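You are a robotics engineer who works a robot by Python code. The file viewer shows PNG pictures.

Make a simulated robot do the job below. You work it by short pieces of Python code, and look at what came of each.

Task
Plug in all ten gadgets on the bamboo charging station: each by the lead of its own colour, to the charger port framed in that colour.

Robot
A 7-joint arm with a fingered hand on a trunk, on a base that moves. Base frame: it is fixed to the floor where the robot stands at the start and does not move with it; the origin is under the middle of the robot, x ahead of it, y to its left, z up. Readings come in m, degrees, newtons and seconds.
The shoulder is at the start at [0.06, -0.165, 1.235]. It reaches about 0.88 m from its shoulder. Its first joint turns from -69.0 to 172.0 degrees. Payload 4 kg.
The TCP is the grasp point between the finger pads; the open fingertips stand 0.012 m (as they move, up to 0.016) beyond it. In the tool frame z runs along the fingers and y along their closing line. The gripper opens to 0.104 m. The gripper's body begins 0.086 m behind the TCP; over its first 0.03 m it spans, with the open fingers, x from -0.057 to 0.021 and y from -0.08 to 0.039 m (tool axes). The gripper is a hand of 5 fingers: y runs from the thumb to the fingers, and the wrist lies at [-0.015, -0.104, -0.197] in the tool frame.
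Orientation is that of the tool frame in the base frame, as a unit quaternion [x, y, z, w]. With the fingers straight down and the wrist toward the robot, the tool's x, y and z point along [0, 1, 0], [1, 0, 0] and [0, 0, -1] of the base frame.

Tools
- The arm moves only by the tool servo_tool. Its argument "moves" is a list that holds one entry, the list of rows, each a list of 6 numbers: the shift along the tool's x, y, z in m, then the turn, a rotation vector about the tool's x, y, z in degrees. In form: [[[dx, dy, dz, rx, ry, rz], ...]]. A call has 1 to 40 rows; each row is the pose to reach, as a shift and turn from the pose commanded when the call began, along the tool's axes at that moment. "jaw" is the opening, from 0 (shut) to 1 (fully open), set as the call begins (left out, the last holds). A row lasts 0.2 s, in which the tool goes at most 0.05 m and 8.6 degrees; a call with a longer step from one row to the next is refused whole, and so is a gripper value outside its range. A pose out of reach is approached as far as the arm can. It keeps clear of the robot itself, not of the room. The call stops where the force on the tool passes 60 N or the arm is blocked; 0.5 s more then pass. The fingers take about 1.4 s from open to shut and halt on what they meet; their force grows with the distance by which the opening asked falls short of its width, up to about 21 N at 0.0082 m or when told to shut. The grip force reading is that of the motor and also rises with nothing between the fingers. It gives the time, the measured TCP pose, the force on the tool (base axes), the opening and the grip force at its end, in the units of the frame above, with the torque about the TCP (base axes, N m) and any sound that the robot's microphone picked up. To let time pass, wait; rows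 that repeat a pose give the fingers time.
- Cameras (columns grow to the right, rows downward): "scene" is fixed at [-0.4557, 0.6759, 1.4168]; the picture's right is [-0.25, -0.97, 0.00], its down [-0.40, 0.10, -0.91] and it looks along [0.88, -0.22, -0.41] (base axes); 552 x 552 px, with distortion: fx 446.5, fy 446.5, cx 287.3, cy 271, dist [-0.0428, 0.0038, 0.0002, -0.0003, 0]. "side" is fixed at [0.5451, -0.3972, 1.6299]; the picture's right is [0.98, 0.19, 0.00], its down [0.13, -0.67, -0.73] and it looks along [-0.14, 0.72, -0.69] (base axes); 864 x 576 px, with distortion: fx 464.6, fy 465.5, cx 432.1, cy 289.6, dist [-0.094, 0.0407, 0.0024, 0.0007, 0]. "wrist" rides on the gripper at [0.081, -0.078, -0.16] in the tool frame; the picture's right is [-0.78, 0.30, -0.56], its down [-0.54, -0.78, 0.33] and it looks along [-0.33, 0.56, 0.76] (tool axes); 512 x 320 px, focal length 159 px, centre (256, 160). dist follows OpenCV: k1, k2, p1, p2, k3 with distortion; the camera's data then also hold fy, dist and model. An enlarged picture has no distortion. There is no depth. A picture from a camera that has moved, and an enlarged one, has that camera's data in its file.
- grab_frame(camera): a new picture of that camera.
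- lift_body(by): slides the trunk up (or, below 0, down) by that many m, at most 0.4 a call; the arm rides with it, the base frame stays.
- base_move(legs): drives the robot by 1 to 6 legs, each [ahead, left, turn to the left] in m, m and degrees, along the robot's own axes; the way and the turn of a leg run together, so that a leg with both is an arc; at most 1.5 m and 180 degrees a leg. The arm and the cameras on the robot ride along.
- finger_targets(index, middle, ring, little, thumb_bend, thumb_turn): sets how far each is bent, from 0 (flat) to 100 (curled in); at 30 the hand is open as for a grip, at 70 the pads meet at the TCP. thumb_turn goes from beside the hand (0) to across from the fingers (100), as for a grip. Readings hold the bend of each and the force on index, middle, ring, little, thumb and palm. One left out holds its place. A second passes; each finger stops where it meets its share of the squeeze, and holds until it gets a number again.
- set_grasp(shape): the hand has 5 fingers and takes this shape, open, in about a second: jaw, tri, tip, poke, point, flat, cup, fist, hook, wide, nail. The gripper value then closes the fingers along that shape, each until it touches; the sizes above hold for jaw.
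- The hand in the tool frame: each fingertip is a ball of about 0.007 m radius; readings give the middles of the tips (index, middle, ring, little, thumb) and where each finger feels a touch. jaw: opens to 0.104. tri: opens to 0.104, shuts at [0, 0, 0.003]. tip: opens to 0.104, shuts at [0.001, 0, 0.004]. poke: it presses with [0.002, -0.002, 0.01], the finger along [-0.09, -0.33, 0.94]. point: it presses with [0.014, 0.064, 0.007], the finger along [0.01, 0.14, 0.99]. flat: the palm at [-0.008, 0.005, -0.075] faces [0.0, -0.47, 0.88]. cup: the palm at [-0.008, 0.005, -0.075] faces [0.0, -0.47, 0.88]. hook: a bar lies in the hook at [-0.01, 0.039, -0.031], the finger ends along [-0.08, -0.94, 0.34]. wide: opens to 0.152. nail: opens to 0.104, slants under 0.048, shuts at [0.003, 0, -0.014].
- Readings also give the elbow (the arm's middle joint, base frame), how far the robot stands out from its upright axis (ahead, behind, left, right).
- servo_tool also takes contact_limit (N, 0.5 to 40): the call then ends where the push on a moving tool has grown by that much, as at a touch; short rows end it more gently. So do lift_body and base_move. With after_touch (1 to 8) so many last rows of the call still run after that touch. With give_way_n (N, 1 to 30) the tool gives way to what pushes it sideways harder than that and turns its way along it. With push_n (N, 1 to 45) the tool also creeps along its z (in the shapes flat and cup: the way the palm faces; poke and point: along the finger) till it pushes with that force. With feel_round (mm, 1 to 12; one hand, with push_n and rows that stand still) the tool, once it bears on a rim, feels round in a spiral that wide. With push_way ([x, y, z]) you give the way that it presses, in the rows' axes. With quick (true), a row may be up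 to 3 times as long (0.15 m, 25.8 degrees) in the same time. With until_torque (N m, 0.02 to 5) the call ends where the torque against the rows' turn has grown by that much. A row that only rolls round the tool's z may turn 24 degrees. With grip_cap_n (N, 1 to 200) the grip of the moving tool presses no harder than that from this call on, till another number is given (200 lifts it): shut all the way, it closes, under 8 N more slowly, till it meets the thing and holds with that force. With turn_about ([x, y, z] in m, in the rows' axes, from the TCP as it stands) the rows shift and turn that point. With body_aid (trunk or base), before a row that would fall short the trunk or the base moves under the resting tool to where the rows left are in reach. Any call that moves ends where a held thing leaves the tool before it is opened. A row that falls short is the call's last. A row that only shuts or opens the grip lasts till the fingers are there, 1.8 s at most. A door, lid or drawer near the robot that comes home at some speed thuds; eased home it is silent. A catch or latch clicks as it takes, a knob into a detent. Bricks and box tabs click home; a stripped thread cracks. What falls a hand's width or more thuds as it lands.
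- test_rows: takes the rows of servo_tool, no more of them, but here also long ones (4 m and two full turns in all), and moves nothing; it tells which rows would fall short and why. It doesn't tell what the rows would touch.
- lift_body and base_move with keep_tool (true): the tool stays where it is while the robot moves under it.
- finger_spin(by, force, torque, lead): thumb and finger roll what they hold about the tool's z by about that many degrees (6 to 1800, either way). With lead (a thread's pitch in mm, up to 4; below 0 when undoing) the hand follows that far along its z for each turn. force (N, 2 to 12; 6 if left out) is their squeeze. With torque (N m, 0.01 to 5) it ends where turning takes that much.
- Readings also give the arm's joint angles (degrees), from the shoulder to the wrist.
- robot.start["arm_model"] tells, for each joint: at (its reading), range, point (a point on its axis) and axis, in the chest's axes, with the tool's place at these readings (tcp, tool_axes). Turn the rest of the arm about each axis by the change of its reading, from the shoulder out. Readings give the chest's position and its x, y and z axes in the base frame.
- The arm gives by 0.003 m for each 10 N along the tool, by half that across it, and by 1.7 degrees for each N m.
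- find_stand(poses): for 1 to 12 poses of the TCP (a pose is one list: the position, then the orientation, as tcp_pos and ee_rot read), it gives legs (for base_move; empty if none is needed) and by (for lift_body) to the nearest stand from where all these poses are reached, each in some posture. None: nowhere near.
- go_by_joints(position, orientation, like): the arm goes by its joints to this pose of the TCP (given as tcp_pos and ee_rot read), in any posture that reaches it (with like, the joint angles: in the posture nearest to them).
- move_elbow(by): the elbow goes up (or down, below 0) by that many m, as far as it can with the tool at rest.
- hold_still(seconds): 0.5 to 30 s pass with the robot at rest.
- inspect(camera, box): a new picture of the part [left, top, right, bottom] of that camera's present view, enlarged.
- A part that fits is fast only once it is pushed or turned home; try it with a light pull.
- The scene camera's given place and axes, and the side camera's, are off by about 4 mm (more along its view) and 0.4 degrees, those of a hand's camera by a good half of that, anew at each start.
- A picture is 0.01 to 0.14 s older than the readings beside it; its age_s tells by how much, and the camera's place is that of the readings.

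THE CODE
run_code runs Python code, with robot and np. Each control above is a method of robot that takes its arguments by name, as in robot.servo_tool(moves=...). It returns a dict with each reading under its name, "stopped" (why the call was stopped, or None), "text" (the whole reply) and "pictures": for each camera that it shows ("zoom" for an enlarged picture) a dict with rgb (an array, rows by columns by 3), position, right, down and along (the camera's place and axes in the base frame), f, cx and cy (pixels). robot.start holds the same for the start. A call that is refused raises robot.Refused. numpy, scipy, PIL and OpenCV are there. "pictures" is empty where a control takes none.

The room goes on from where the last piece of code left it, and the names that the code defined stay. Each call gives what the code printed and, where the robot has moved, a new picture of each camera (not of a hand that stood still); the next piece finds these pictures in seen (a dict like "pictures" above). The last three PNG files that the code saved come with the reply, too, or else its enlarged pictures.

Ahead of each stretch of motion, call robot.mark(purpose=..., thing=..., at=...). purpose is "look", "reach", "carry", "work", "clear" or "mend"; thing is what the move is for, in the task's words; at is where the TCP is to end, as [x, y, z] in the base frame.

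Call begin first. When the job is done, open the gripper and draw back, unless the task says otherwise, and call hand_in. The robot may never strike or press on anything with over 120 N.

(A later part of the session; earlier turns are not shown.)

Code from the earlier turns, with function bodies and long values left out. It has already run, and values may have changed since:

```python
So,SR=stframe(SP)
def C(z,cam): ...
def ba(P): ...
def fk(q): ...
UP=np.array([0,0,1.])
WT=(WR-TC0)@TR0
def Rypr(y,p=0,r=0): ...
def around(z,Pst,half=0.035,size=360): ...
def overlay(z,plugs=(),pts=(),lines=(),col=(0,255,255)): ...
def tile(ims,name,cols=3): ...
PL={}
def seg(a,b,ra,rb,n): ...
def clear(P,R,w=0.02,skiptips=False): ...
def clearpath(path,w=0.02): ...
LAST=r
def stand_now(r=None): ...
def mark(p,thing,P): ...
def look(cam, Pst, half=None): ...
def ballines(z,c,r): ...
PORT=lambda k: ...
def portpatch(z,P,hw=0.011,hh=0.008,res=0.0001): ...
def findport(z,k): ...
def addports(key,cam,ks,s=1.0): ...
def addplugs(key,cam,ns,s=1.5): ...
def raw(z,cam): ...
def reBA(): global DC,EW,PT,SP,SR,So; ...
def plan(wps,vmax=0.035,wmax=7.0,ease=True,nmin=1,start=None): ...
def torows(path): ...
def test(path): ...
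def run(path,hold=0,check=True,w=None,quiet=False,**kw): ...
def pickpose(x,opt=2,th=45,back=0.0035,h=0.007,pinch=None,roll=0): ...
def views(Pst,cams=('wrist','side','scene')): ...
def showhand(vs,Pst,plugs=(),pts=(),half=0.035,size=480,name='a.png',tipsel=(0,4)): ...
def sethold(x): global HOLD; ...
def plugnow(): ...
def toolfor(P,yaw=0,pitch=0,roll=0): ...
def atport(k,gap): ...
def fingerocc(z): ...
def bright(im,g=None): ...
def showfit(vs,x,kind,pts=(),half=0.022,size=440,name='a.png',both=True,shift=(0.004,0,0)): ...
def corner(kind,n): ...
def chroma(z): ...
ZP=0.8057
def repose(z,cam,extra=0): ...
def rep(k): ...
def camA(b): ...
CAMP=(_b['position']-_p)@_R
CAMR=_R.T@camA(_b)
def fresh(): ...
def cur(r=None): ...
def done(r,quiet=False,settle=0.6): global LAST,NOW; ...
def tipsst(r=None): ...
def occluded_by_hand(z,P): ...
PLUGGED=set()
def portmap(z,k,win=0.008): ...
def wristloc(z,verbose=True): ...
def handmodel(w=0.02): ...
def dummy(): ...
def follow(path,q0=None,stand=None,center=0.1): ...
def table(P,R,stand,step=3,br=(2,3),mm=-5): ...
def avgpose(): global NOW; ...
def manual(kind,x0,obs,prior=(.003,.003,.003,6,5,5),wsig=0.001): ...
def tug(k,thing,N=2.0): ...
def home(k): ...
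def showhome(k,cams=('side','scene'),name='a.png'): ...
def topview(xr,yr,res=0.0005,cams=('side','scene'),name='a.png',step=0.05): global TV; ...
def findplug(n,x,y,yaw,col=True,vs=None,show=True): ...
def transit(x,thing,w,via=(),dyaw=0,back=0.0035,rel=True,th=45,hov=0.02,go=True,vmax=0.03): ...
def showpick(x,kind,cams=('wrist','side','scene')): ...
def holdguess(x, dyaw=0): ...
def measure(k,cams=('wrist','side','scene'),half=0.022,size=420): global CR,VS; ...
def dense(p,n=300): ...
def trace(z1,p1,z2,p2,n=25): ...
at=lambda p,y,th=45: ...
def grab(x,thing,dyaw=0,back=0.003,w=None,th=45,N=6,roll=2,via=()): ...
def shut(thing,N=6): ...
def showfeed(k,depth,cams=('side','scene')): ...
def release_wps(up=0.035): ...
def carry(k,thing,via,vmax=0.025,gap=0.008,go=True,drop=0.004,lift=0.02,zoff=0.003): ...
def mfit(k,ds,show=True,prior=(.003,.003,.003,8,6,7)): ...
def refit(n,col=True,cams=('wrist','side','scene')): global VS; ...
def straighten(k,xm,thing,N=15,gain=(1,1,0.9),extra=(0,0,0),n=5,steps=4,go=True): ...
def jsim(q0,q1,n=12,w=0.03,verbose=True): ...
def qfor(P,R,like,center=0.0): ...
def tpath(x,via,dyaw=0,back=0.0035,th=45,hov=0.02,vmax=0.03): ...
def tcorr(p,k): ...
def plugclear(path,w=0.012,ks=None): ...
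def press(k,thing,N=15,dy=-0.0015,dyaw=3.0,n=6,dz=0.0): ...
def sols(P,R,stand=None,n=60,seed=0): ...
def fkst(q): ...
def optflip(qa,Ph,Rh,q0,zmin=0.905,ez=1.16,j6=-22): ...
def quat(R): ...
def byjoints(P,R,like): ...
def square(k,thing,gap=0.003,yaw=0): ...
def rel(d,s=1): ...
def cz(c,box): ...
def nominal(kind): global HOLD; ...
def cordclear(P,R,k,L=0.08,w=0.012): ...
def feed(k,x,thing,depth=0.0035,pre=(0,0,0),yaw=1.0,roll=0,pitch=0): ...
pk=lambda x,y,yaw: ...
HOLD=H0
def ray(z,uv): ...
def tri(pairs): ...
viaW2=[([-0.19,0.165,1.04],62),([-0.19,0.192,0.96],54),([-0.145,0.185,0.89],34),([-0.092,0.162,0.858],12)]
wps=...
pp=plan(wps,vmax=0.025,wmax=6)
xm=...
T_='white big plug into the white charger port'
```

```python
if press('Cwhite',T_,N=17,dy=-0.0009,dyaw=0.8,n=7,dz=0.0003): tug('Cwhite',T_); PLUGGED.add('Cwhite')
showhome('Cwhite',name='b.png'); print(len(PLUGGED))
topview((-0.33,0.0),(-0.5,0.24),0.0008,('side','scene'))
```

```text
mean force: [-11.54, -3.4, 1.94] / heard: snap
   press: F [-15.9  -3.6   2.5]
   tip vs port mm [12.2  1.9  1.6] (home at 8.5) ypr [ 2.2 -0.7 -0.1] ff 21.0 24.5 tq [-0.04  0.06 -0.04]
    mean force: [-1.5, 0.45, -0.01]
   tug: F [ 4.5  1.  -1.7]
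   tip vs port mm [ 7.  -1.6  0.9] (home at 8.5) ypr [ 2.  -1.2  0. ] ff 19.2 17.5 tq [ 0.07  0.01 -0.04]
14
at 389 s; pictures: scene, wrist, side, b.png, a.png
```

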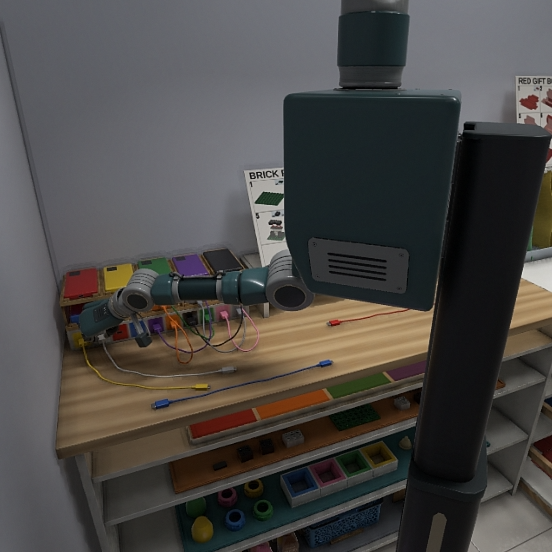

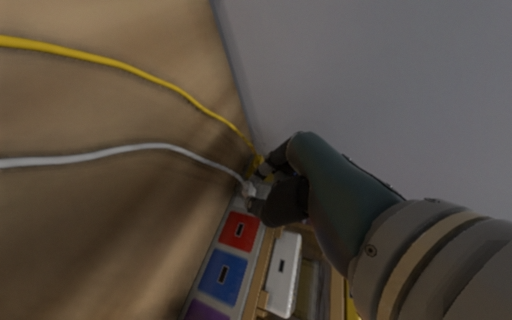

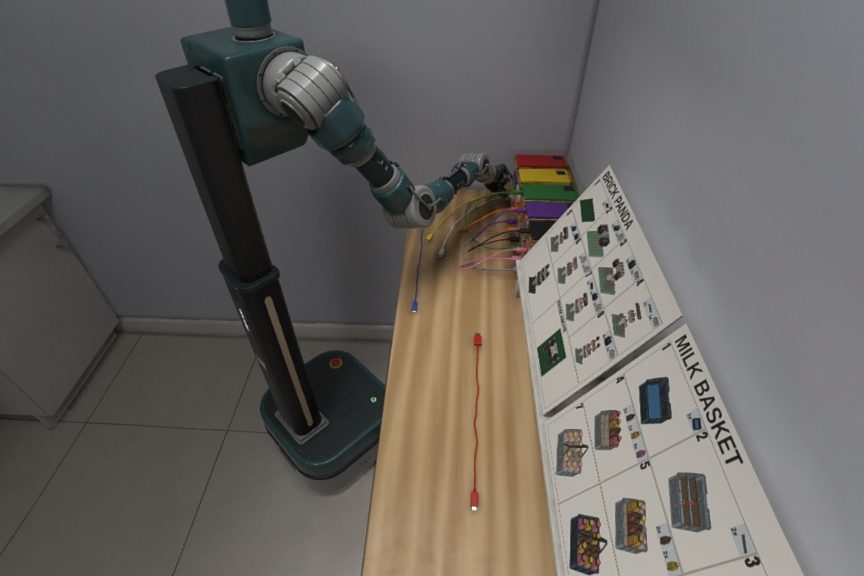

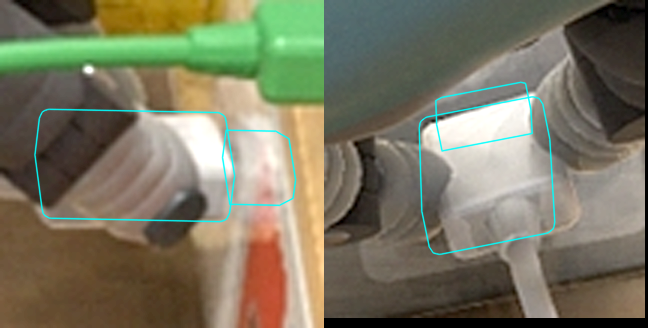

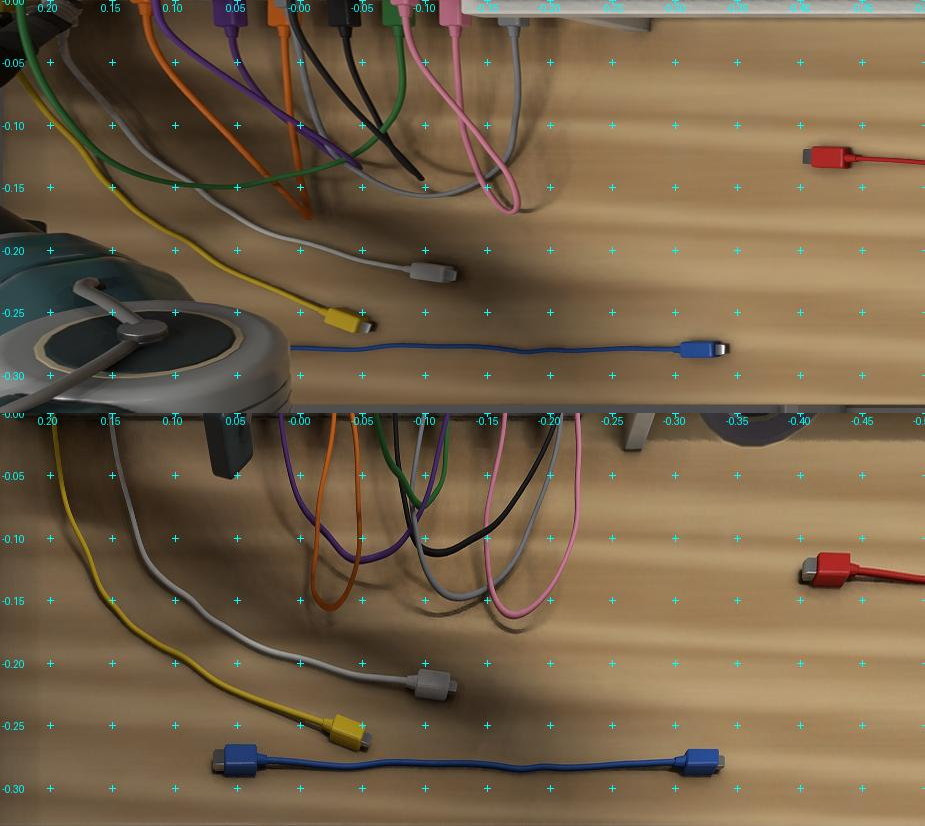

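```python
findplug('redB',-0.126,-0.425,88)
x=PL['redB']; print(WT)
for th in (45,52):
  for dyaw in (-4,-8,-12,-16):
    for off,w in ((0,0.028),(0.008,0.042)):
        xp=x.copy(); xp[3]+=dyaw; l=Rypr(xp[3])[:,1]; xp[:3]+=l*off; P,R=pickpose(xp,h=0.0068,back=0.003,roll=2,th=th); c=clear(P,R,w)
        print(th,dyaw,off,'riser',round(c['riser'],4),'board',round(c['board'],4),'wrist',(P+R@WT).round(3),'cam',(P+R@CAMP).round(3))
```

```text
redB [-0.1255 -0.4243  0.8057 88.2281  0.      0.    ] [48, 44] 0.28
[-0.0149 -0.1044 -0.1973]
45 -4 0 riser -0.0136 board -0.0274 wrist [-0.031 -0.569  0.957] cam [-0.064 -0.607  0.864]
45 -4 0.008 riser -0.0106 board -0.0204 wrist [-0.039 -0.568  0.957] cam [-0.072 -0.606  0.864]
45 -8 0 riser -0.0104 board -0.0183 wrist [-0.041 -0.575  0.957] cam [-0.077 -0.611  0.864]
45 -8 0.008 riser -0.0087 board -0.0114 wrist [-0.049 -0.574  0.957] cam [-0.085 -0.61   0.864]
45 -12 0 riser -0.0078 board -0.009 wrist [-0.052 -0.58   0.957] cam [-0.09  -0.614  0.864]
45 -12 0.008 riser -0.0047 board -0.0022 wrist [-0.06  -0.579  0.957] cam [-0.098 -0.612  0.864]
45 -16 0 riser -0.0031 board 0.0007 wrist [-0.063 -0.585  0.957] cam [-0.103 -0.616  0.864]
45 -16 0.008 riser 0.0011 board 0.0074 wrist [-0.071 -0.583  0.957] cam [-0.111 -0.614  0.864]
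52 -4 0 riser -0.0279 board -0.0336 wrist [-0.033 -0.586  0.94 ] cam [-0.065 -0.613  0.843]
52 -4 0.008 riser -0.0272 board -0.0266 wrist [-0.041 -0.585  0.94 ] cam [-0.073 -0.612  0.843]
52 -8 0 riser -0.0263 board -0.0235 wrist [-0.045 -0.592  0.94 ] cam [-0.079 -0.617  0.843]
52 -8 0.008 riser -0.0231 board -0.0166 wrist [-0.053 -0.591  0.94 ] cam [-0.086 -0.615  0.843]
52 -12 0 riser -0.0209 board -0.0131 wrist [-0.057 -0.597  0.94 ] cam [-0.092 -0.619  0.843]
52 -12 0.008 riser -0.0159 board -0.0063 wrist [-0.064 -0.596  0.94 ] cam [-0.1   -0.618  0.843]
52 -16 0 riser -0.0126 board -0.0024 wrist [-0.069 -0.602  0.94 ] cam [-0.106 -0.621  0.843]
52 -16 0.008 riser -0.0067 board 0.0043 wrist [-0.077 -0.599  0.94 ] cam [-0.113 -0.619  0.843]
at 389 s; pictures: b.png
```

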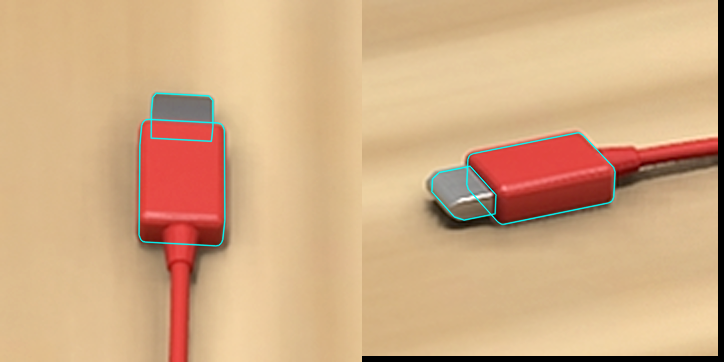

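```python
T_='red big plug'
xw=PL['redB'].copy(); xw[3]-=21; l=Rypr(xw[3])[:,1]; pdir=Rypr(xw[3])[:,0]; xw[:3]+=l*0.008
Pp,Rp=pickpose(xw,h=0.0068,back=0.004,roll=1.5); print({k:round(float(v),4) for k,v in clear(Pp,Rp,0.046).items()})
P,R=cur(); w1=[(P+[-0.016,0,0.016],R),(P+[-0.06,-0.01,0.06],R)]
w2=[at([-0.17,0.02,0.965],15),at([-0.2,-0.2,0.955],40),at([-0.165,-0.38,0.885],60),(Pp+[-0.012,-0.006,0.035],Rp),(Pp+[-0.002,-0.003,0.016],Rp)]
H0=HOLD; nominal('B')
viaR=[([-0.145,-0.41,0.835],68),([-0.195,-0.30,0.92],70),([-0.192,-0.15,1.02],68),([-0.18,0.06,1.05],64),([-0.182,0.14,0.98],56),([-0.15,0.145,0.90],36),([-0.092,0.12,0.86],12)]
w3=[(Pp,Rp)]+[toolfor(p,y) for p,y in viaR+[(atport('Cred',0.01),0),(home('Cred')[:3],0)]]; HOLD=H0
print(test(w1+w2+w3))
pp=plan(w1+w2+w3,vmax=0.04)
for o in follow(pp,center=0.02)[::4]: print(o)
print({k:float(v) for k,v in clearpath(plan(w1+w2,vmax=0.04)[2:],0.046).items() if v<0.04})
```

```text
{'bench': -0.0007, 'wall': 0.6523, 'riser': 0.0123, 'leg': 0.174, 'station': 0.2267, 'shelf': 0.2389, 'gadgets': 0.2281, 'board': 0.0215}
would fall short: row 10, 11, 12, 13, 14, 15, 16, 17 (row 10: joint 5 at its end (1 is at the shoulder); short by 0.139 m and 2.0 degrees; another posture of the arm reaches the last pose; with body_aid the robot looks for a place from which the rows are in reach)
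(array([ 25.,  11., -22.,  69.,   3., -38., -35.]), True, array([-0.3 , -0.24,  1.03]))
(array([  9.,  19., -23., 110.,   4., -58., -36.]), True, array([-0.33, -0.33,  1.01]))
(array([-19.,  45., -12., 133.,  22., -43., -41.]), True, array([-0.31, -0.52,  1.09]))
(array([-66.,  57.,  43., 135., -50.,  16.,  33.]), np.False_, array([-0.34, -0.62,  1.24]))
(array([-61.,  41.,  38.,  99., -59.,  69.,  14.]), True, array([-0.42, -0.62,  1.19]))
(array([-46.,  48.,  26.,  71., -58.,  85.,  -4.]), True, array([-0.36, -0.6 ,  1.16]))
(array([-57.,  46.,  35., 107., -61.,  73.,  20.]), True, array([-0.39, -0.62,  1.19]))
(array([-47.,  57.,  31., 124., -66.,  60.,  50.]), True, array([-0.31, -0.6 ,  1.2 ]))
(array([ 12.,  66., -24., 120., -80.,  45.,  79.]), True, array([-0.19, -0.49,  1.19]))
(array([  29.,   41.,  -41.,  104., -109.,   46.,   97.]), True, array([-0.19, -0.35,  1.11]))
(array([  17.,   27.,  -34.,   94., -148.,   36.,  123.]), True, array([-0.27, -0.33,  1.04]))
(array([  12.,   -3.,    1.,   80., -164.,   35.,  113.]), np.False_, array([-0.4 , -0.24,  1.  ]))
{'bench': 0.0153, 'riser': 0.0254, 'board': 0.031}
at 389 s; pictures: scene, wrist, side
```

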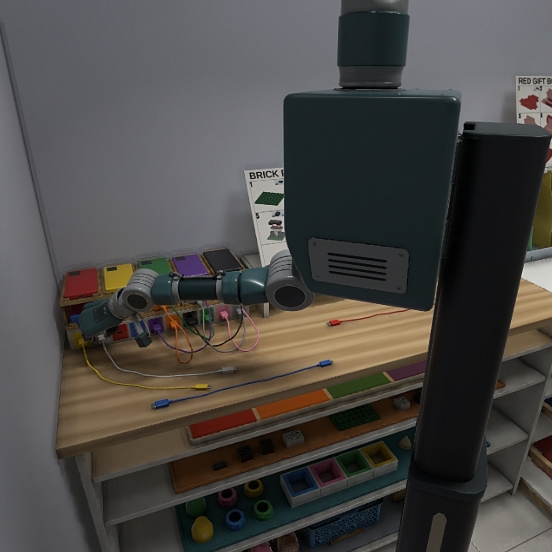

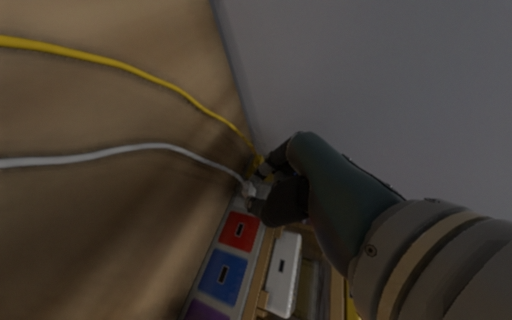

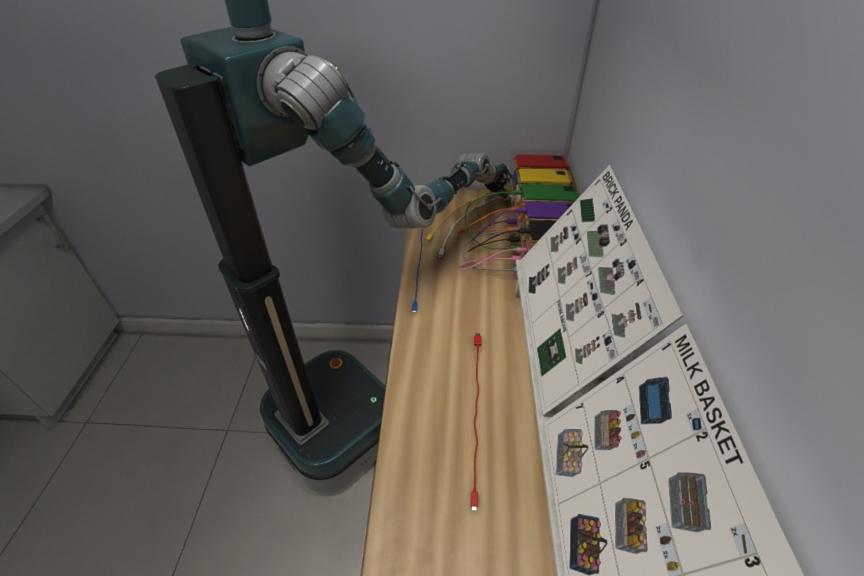

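```python
H0=HOLD; nominal('B')
def mk(viaR): return [(Pp,Rp)]+[toolfor(p,y) for p,y in viaR+[(atport('Cred',0.01),0),(home('Cred')[:3],0)]]
tailR=[([-0.18,0.06,1.05],62),([-0.182,0.14,0.98],56),([-0.15,0.145,0.90],36),([-0.092,0.12,0.86],12)]
CARS={'a':[([-0.145,-0.41,0.835],68),([-0.195,-0.30,0.92],70),([-0.192,-0.15,1.02],68)]+tailR,
      'b':[([-0.145,-0.41,0.835],62),([-0.19,-0.30,0.92],45),([-0.17,-0.15,1.02],40),([-0.17,0.06,1.05],50)]+tailR[1:],
      'c':[([-0.145,-0.41,0.835],66),([-0.2,-0.30,0.85],60),([-0.2,-0.1,0.87],60),([-0.2,0.08,0.89],55),([-0.19,0.17,0.89],50),([-0.15,0.155,0.88],34),([-0.092,0.12,0.86],12)]}
W3={k:mk(v) for k,v in CARS.items()}; HOLD=H0
end=[(Pp+[-0.012,-0.006,0.035],Rp),(Pp+[-0.002,-0.003,0.016],Rp)]
APP={'mid':[at([-0.17,0.02,0.965],15),at([-0.2,-0.2,0.955],40),at([-0.165,-0.38,0.885],60)],
     'early':[at([-0.19,0.08,0.95],35),at([-0.22,-0.08,0.96],62),at([-0.19,-0.3,0.92],66)],
     'earlylow':[at([-0.2,0.12,0.89],35),at([-0.25,-0.03,0.88],62),at([-0.22,-0.3,0.88],66)],
     'late':[at([-0.17,0.02,0.965],0),at([-0.2,-0.25,0.955],0),at([-0.18,-0.42,0.90],30)],
     'high':[at([-0.18,0.03,1.03],25),at([-0.2,-0.2,1.06],50),at([-0.17,-0.39,0.95],64)]}
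for a,w in APP.items():
    for c,w3 in W3.items(): print(a,c,test(w1+w+end+w3)[:140].replace('\n',' '))
dummy()
```

```text
mid a would fall short: row 10, 11, 12, 13, 14, 15, 16, 17 (row 10: joint 5 at its end (1 is at the shoulder); short by 0.139 m and 2.0 degrees; a
mid b would fall short: row 15, 16, 17 (row 15: joint 5 at its end (1 is at the shoulder); short by 0.01 m and 3.0 degrees; another posture of the
mid c would fall short: row 15, 16, 17 (row 15: joint 5 at its end (1 is at the shoulder); short by 0.008 m and 3.0 degrees; another posture of th
early a would fall short: row 15, 16, 17 (row 15: joint 5 at its end (1 is at the shoulder); short by 0.009 m and 3.0 degrees; another posture of th
early b every row is in reach
early c every row is in reach
earlylow a would fall short: row 15, 16, 17 (row 15: joint 5 at its end (1 is at the shoulder); short by 0.009 m and 3.0 degrees; another posture of th
earlylow b every row is in reach
earlylow c every row is in reach
late a would fall short: row 10, 11, 12, 13, 14, 15, 16, 17 (row 10: joint 5 at its end (1 is at the shoulder); short by 0.139 m and 2.0 degrees; a
late b would fall short: row 15, 16, 17 (row 15: joint 5 at its end (1 is at the shoulder); short by 0.009 m and 3.0 degrees; another posture of th
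late c would fall short: row 15, 16, 17 (row 15: joint 5 at its end (1 is at the shoulder); short by 0.009 m and 3.0 degrees; another posture of th
high a would fall short: row 15, 16, 17 (row 15: joint 5 at its end (1 is at the shoulder); short by 0.009 m and 3.0 degrees; another posture of th
high b every row is in reach
high c every row is in reach
at 389 s; pictures: scene, wrist, side, a.png
```

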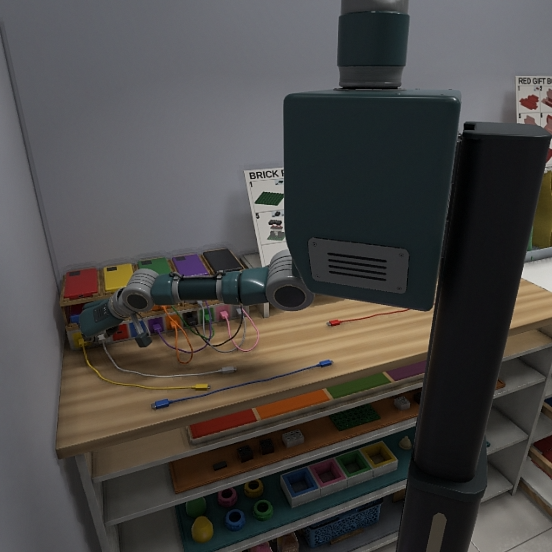

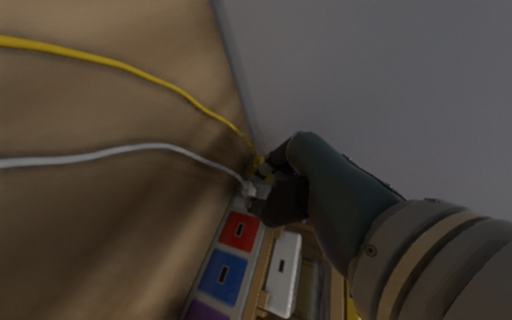

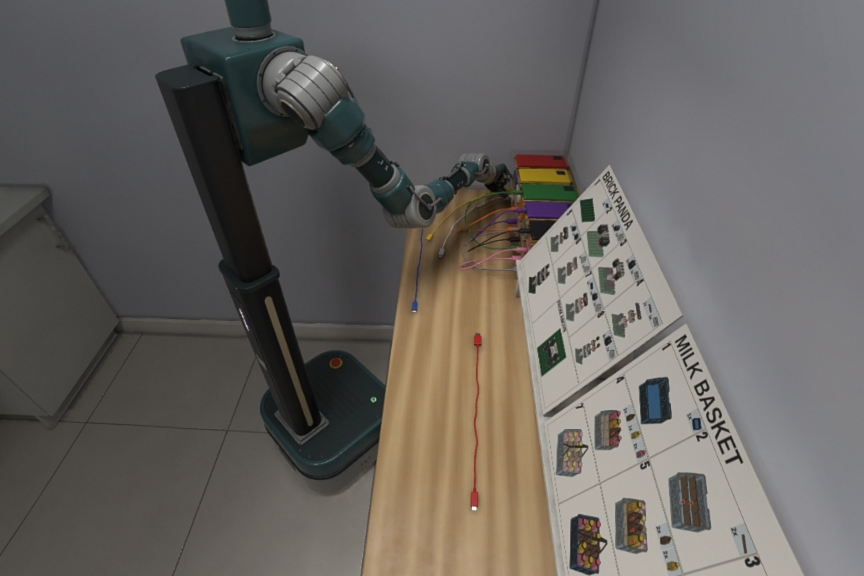

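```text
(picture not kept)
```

```python
P,R=cur(); w1=[(P+[-0.016,0,0.016],R),(P+[-0.06,-0.01,0.06],R)]
mark('clear','white big plug',w1[-1][0]); run([cur()]*2+plan(w1,vmax=0.03,ease=False,nmin=3),w=0.026,quiet=True)
pp=plan(APP['early']+end,vmax=0.04,wmax=7); print(len(pp),{k:float(v) for k,v in clearpath(pp,0.046).items() if v<0.04},test(pp+W3['c'])[:150])
mark('reach',T_,Pp); run(pp,w=0.046); avgpose()
print({k:round(float(v),4) for k,v in clear(*cur(),0.046).items() if v<0.04})
xf=refit('redB',True)
```

```text
21 {'bench': 0.0153, 'riser': 0.0254, 'board': 0.031} every row is in reach
t 399.3 | P [-0.1346 -0.4316  0.8308] (settled [-0.8  0.6  0.6] ) F [ 0.1 -0.3  1.3] w 0.0442 grip 0.2 q [  49   81 -140   65   25   74  -49] elb [-0.18 -0.51  1.27]
    off mm [ 3.6 -2.1  3.8] deg [-0.3  0.1  0.5]
{'bench': 0.0188, 'riser': 0.0254, 'board': 0.0281}
redB [-0.1255 -0.4243  0.8057 88.2281  0.      0.    ] -> [-0.1253 -0.4213  0.8057 87.9844  0.      0.    ] [71, 10, 33] 0.34
at 399 s; pictures: scene, wrist, side, a.png
```

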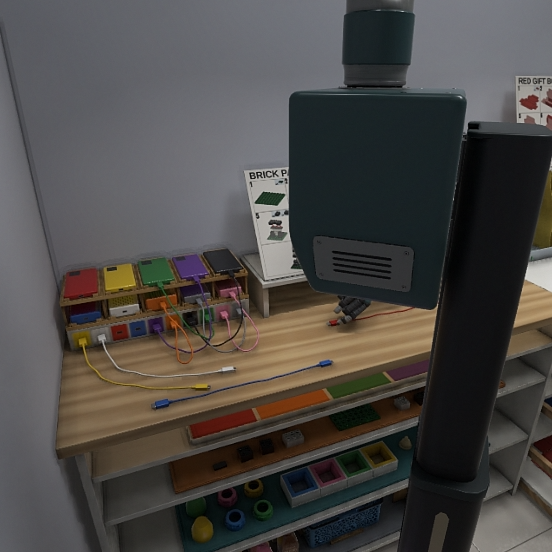

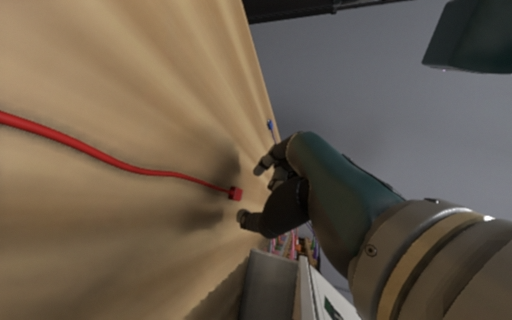

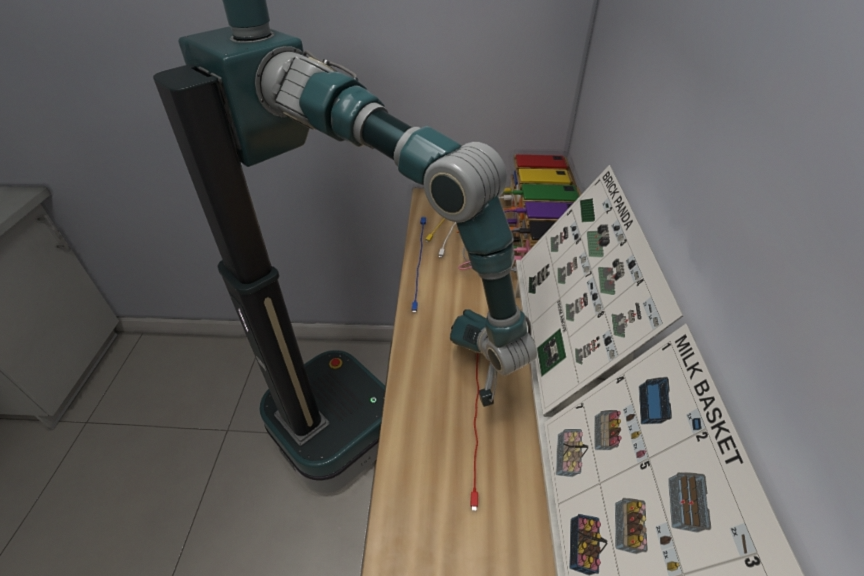

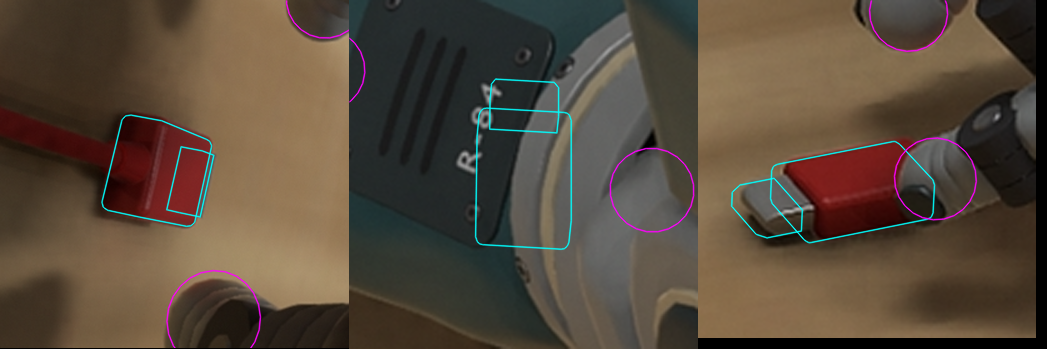

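```python
path=plan([(Pp+[0,0,0.008],Rp),(Pp+[0,0,0.001],Rp)],vmax=0.008,wmax=5)
mark('reach',T_,Pp); run(path,quiet=True); avgpose(); print('near:',((cur()[0]-Pp)*1000).round(1),'F',(np.array(LAST['ft_force'])@SR).round(1),tipsst()[[0,4],2])
P,R=cur(); run([(P,R)],hold=2,check=False,quiet=True,w=0.02,push_n=5,push_way=[float(a) for a in -UP@R]); avgpose(); print('down:',((cur()[0]-Pp)*1000).round(1),'F',(np.array(LAST['ft_force'])@SR).round(1),'tips',tipsst()[[0,4]],'ff',LAST['finger forces'],LAST['fingertips'][0],LAST['fingertips'][4])
R0_=PL['redB'].copy(); PL['redB'][0]-=0.008; PL['redB'][3]=82
xf=refit('redB',True,('wrist','scene'))
```

```text
near: [-1.1 -0.2  0.3] F [-0.4  0.2  1. ] [0.8092 0.8082]
    mean force: [-0.16, -0.81, 4.84]
down: [-1.7 -1.7  0.2] F [ 0.1 -0.5  3.7] tips [[-0.1511 -0.4207  0.8077]
 [-0.1237 -0.4323  0.8104]] ff [2.3, 0.0, 0.0, 0.1, 3.7, 0.1] [0.0014, 0.015, 0.004] [-0.001, -0.0147, 0.0014]
redB [-0.1335 -0.4243  0.8057 82.      0.      0.    ] -> [-0.1344 -0.4244  0.8057 83.5727  0.      0.    ] [20, 13] 0.42
at 403 s; pictures: scene, wrist, side, a.png
```

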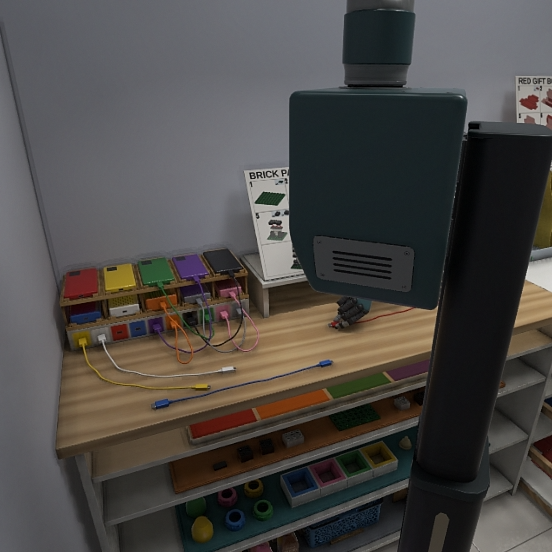

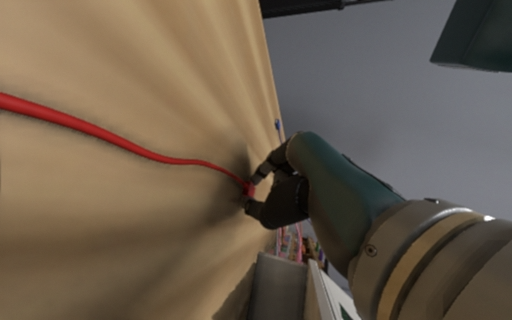

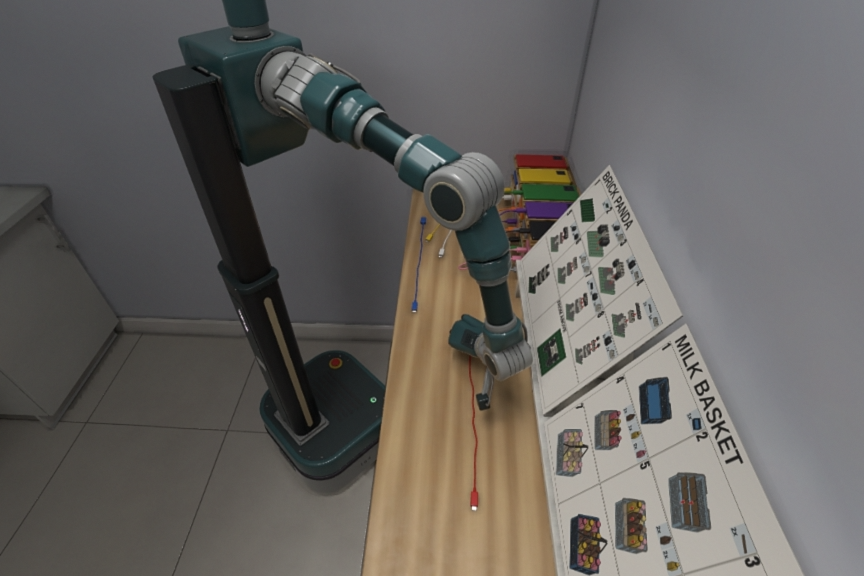

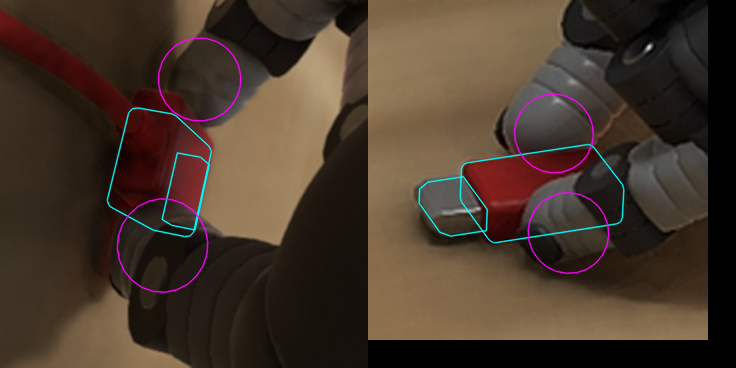

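```python
shut(T_); x=xf.copy(); x[:2]=(-0.135,-0.4243); print(holdguess(x,4), LAST['fingertips'][0],LAST['fingertips'][4],[l for l in LAST['text'].split('\n') if l.startswith('touch')])
measure('Cred',cams=('wrist','scene'),half=0.022)
```

```text
mean force: [0.64, 0.74, 8.61]
shut: grip 20.6 ff [25.0, 0.0, 0.1, 0.0, 17.5, 0.1] tips z [0.8089 0.8107] apart 0.0263 F [-0.1  0.6  8.1]
[-0.1347 -0.4244  0.8057 71.1125  0.      0.    ] [0.0032, 0.0128, 0.0022] [-0.0002, -0.0133, 0.0019] ['touch: [[0.0048, 0.011, 0.0055], -, -, -, [0.0021, -0.0075, 0.0022]]']
   expected [-0.1347 -0.4244  0.8057 71.1125  0.      0.    ] port [-0.      0.1099  0.8307] offsets [0, 428] grip 20.6
at 405 s; pictures: scene, wrist, side, a.png
```

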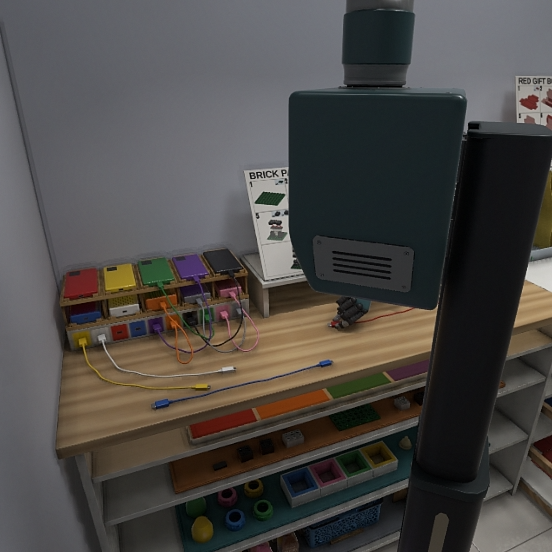

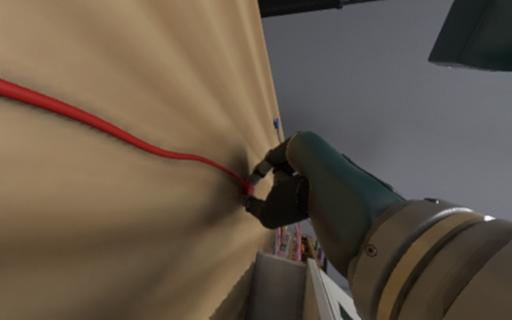

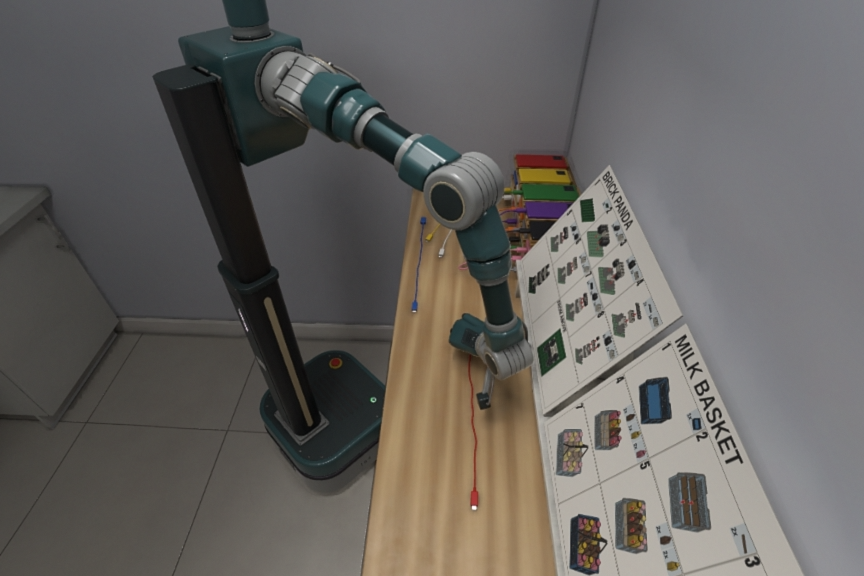

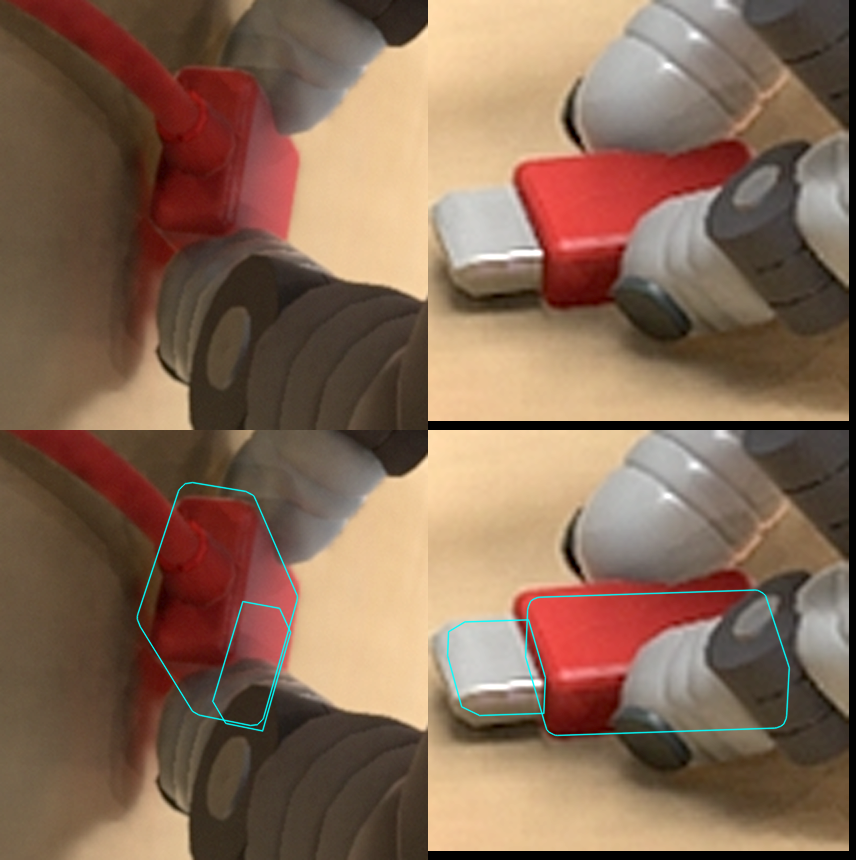

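```python
x=plugnow(); x[3]=75; x[:3]+=Rypr(75)[:,0]*0.0008; sethold(x)
CARS={'a':[([-0.15,-0.41,0.835],74),([-0.195,-0.30,0.92],72),([-0.192,-0.15,1.02],68)]+tailR,
      'b':[([-0.15,-0.41,0.835],70),([-0.19,-0.30,0.92],58),([-0.175,-0.15,1.02],55),([-0.172,0.06,1.05],56)]+tailR[1:],
      'c':[([-0.15,-0.41,0.835],74),([-0.2,-0.30,0.85],70),([-0.2,-0.1,0.87],68),([-0.2,0.08,0.89],62),([-0.19,0.17,0.89],54),([-0.15,0.155,0.88],34),([-0.092,0.12,0.86],12)]}
for c,v in CARS.items():
    w=[toolfor(p,y) for p,y in v+[(atport('Cred',0.01),0)]]
    print(c,[test(w+[toolfor(home('Cred')[:3],*ypr)])[:70].replace('\n',' ') for ypr in [(0,0,0),(-5,0,0),(0,0,7),(0,0,-7),(0,6,0)]])
    for o in follow(plan(w,vmax=0.04),center=0.02)[::4]: print('    ',o)
dummy()
```

```text
a ['would fall short: row 7, 8, 9 (row 7: joint 5 at its end (1 is at the ', 'would fall short: row 7, 8, 9 (row 7: joint 5 at its end (1 is at the ', 'would fall short: row 7, 8, 9 (row 7: joint 5 at its end (1 is at the ', 'would fall short: row 7, 8, 9 (row 7: joint 5 at its end (1 is at the ', 'would fall short: row 7, 8, 9 (row 7: joint 5 at its end (1 is at the ']
     (array([  42.,   82., -131.,   69.,   24.,   71.,  -49.]), True, array([-0.18, -0.52,  1.28]))
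     (array([  51.,  102., -116.,  107.,    2.,   44.,  -28.]), True, array([-0.24, -0.58,  1.36]))
     (array([ 45., 103., -89., 126., -14.,  26.,   7.]), True, array([-0.23, -0.58,  1.37]))
     (array([ 38.,  80., -61., 126., -85.,  22.,  93.]), True, array([-0.17, -0.5 ,  1.28]))
     (array([  44.,   50.,  -63.,  109., -121.,   32.,  125.]), True, array([-0.15, -0.36,  1.17]))
     (array([  24.,   32.,  -48.,   95., -163.,   35.,  149.]), True, array([-0.24, -0.33,  1.07]))
     (array([  11.,  -13.,    8.,   84., -164.,   37.,  112.]), np.False_, array([-0.44, -0.21,  1.01]))
b ['would fall short: row 7, 8, 9 (row 7: joint 5 at its end (1 is at the ', 'would fall short: row 7, 8, 9 (row 7: joint 5 at its end (1 is at the ', 'would fall short: row 7, 8, 9 (row 7: joint 5 at its end (1 is at the ', 'would fall short: row 7, 8, 9 (row 7: joint 5 at its end (1 is at the ', 'would fall short: row 7, 8, 9 (row 7: joint 5 at its end (1 is at the ']
     (array([  41.,   83., -131.,   70.,   26.,   70.,  -49.]), True, array([-0.18, -0.52,  1.28]))
     (array([  49.,  104., -120.,  112.,   22.,   37.,  -41.]), True, array([-0.24, -0.59,  1.37]))
     (array([ 41., 105., -89., 130.,  12.,  13., -12.]), True, array([-0.23, -0.58,  1.38]))
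     (array([-62., 107.,  29., 128.,  -2.,  -6.,  23.]), True, array([-0.14, -0.46,  1.37]))
     (array([-66., 141.,  36., 111., -38., -19.,  78.]), np.False_, array([-0.13, -0.27,  1.43]))
     (array([-66., 147.,  26., 104., -24., -48.,  89.]), np.False_, array([-0.13, -0.24,  1.43]))
     (array([-66., 147.,  25.,  99.,  -3., -61.,  95.]), np.False_, array([-0.13, -0.24,  1.43]))
c ['every row is in reach', 'every row is in reach', 'every row is in reach', 'every row is in reach', 'every row is in reach']
     (array([  42.,   82., -131.,   69.,   24.,   71.,  -49.]), True, array([-0.18, -0.52,  1.28]))
     (array([  48.,   90., -123.,  100.,   21.,   42.,  -45.]), True, array([-0.2 , -0.54,  1.31]))
     (array([  54.,   80., -115.,  108.,   23.,   22.,  -37.]), True, array([-0.17, -0.5 ,  1.28]))
     (array([  54.,   64., -102.,  107.,   33.,    3.,  -35.]), True, array([-0.14, -0.42,  1.23]))
     (array([ 51.,  41., -86.,  92.,  34., -14., -31.]), True, array([-0.15, -0.31,  1.16]))
     (array([ 31.,  33., -59.,  91.,   8., -33., -15.]), True, array([-0.22, -0.32,  1.08]))
     (array([ 24.,  25., -44.,  82., -12., -43.,   1.]), True, array([-0.26, -0.3 ,  1.05]))
at 405 s; pictures: scene, wrist, side, a.png
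```

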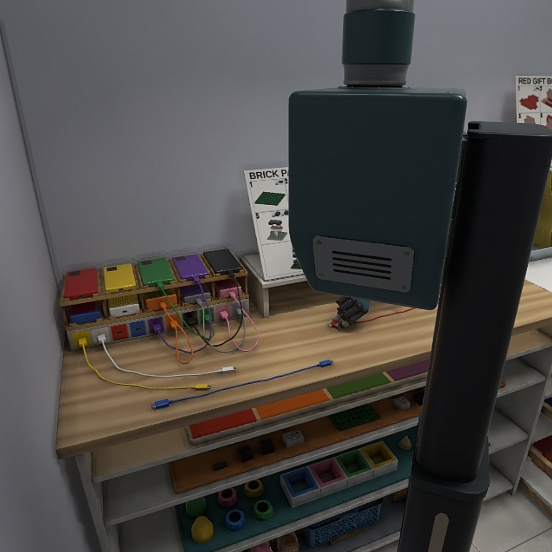

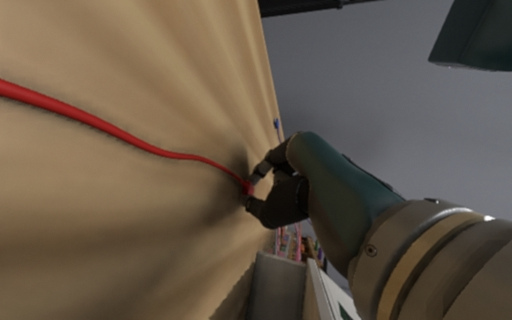

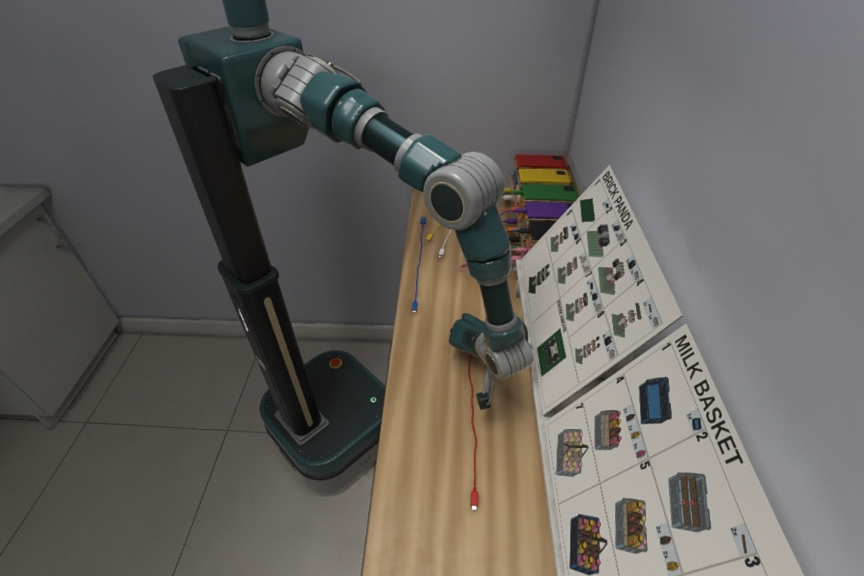

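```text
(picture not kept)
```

```python
v=[([-0.15,-0.41,0.835],74),([-0.21,-0.30,0.85],72),([-0.208,-0.1,0.87],70),([-0.2,0.08,0.89],64),([-0.19,0.17,0.89],55),([-0.15,0.155,0.88],34),([-0.092,0.12,0.86],12)]
x0=plugnow(); wps=[toolfor(x0[:3]+[-0.003,0.002,0.012],x0[3])]+[toolfor(p,y) for p,y in v]+[toolfor(atport('Cred',0.024)+[0,0,0.008],2),toolfor(atport('Cred',0.009)+[0,0,0.003])]
pp=plan(wps,vmax=0.028,wmax=6); t=test(pp); print(len(pp),t,{k:float(v) for k,v in clearpath(pp,0.012).items() if v<0.05},plugclear(pp))
print([test(pp+[toolfor(home('Cred')[:3],*ypr)])[:30] for ypr in [(0,0,0),(-5,0,0),(0,0,-7),(0,6,0)]])
assert t.startswith('every') and len(pp)<40
mark('carry',T_,pp[-1][0]); run(pp,hold=1); avgpose(); print(LAST['fingertips'][0],LAST['fingertips'][4]); measure('Cred')
```

```text
34 every row is in reach {'bench': 0.0136, 'riser': 0.0237, 'station': 0.0213, 'shelf': 0.0278, 'gadgets': 0.0226, 'board': 0.0305} {'Cwhite': 0.0122}
['every row is in reach', 'every row is in reach', 'every row is in reach', 'every row is in reach']
t 406.3 | P [-0.191  -0.3585  0.8473] (settled [0.6 2.7 0.4] ) F [-0.1  0.9  0.5] w 0.0 grip 0.1 q [  40   91 -120   90   18   53  -47] elb [-0.2  -0.55  1.31]
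    stopped in row 6: the held thing left the tool; the commanded pose is now the measured one
    off mm [-158.  -468.7    7. ] deg [-0.4  0.1 72.9]
[0.0014, 0.0092, 0.0046] [-0.0003, -0.0067, 0.0029]
   expected [-0.1901 -0.3573  0.8405 72.9618  0.2733 -0.3637] port [-0.      0.1099  0.8307] offsets [0, 432, 864] grip 0.1
at 406 s; pictures: scene, wrist, side, a.png
```

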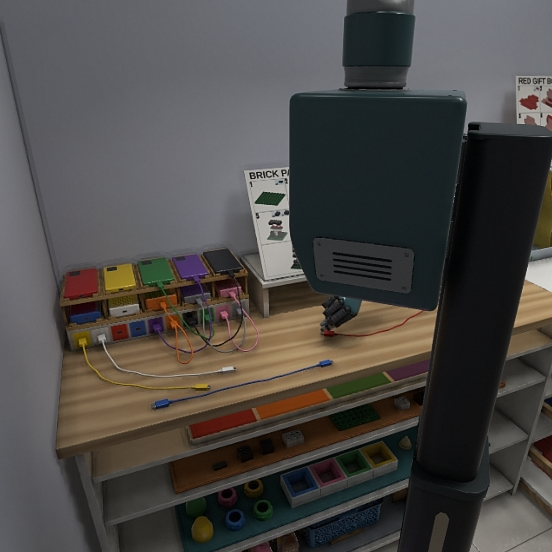

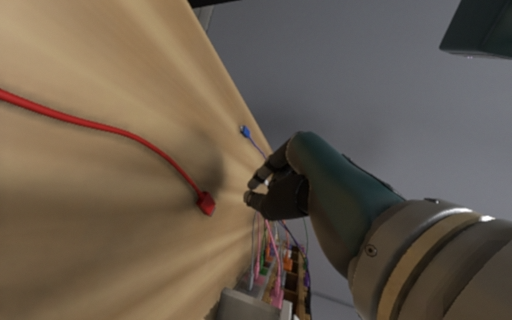

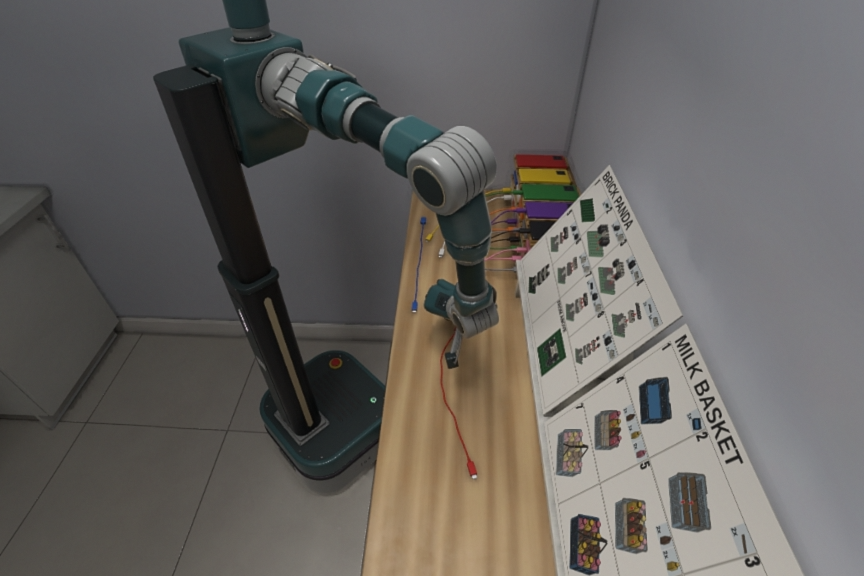

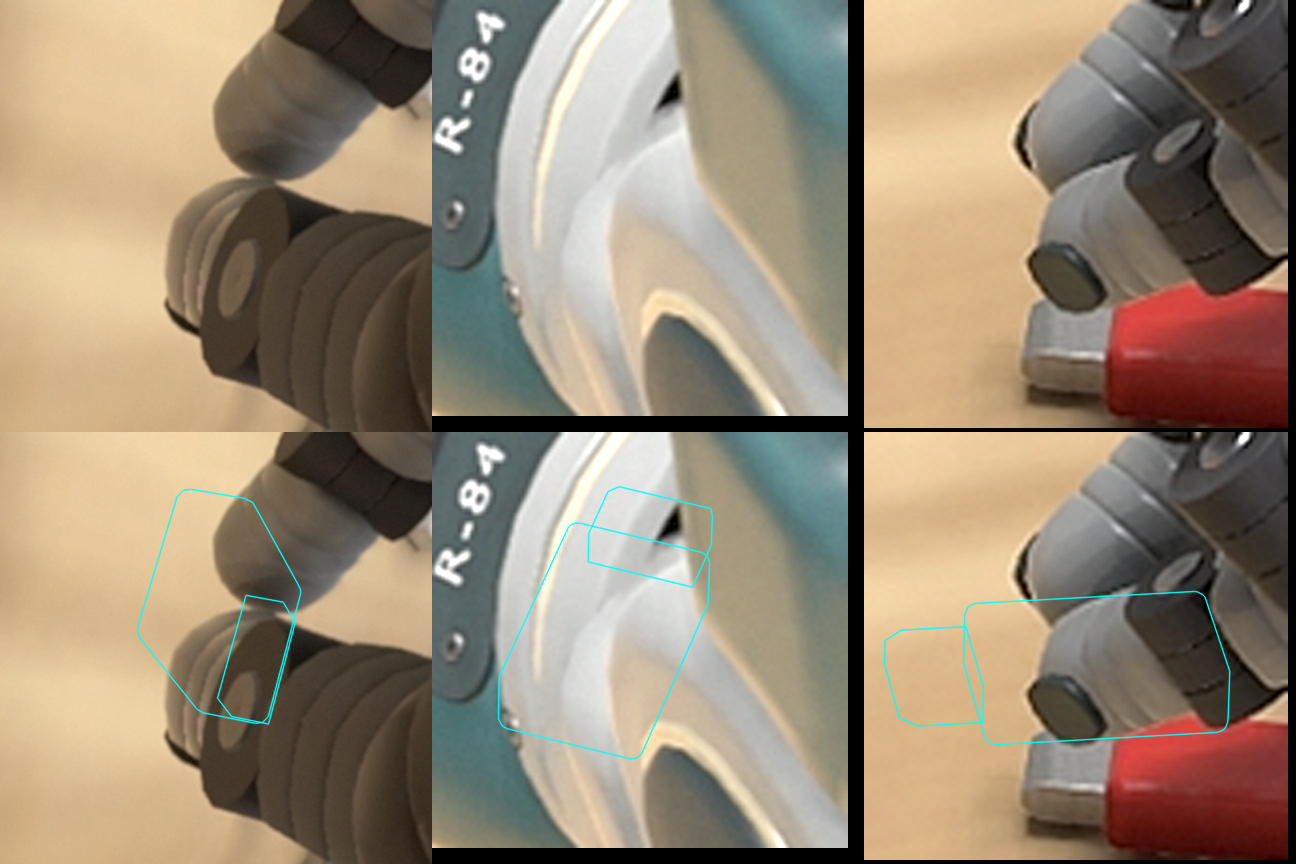

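```python
def wristview(p):
    z=look('wrist',p); P,R=cur(); A=SR@R@CAMR; z.update(position=ba(P+R@CAMP),right=A[:,0],down=A[:,1],along=A[:,2]); return C(z,'wrist')
g=np.array([-0.165,-0.385,ZP]); ZZ=[around(z,g,0.045,480) for z in (wristview(g),look('scene',g))]; tile([z['rgb'] for z in ZZ],'a.png',2); print([z['rgb'].shape for z in ZZ])
```

```text
[(320, 492, 3), (472, 472, 3)]
at 406 s; pictures: a.png
```

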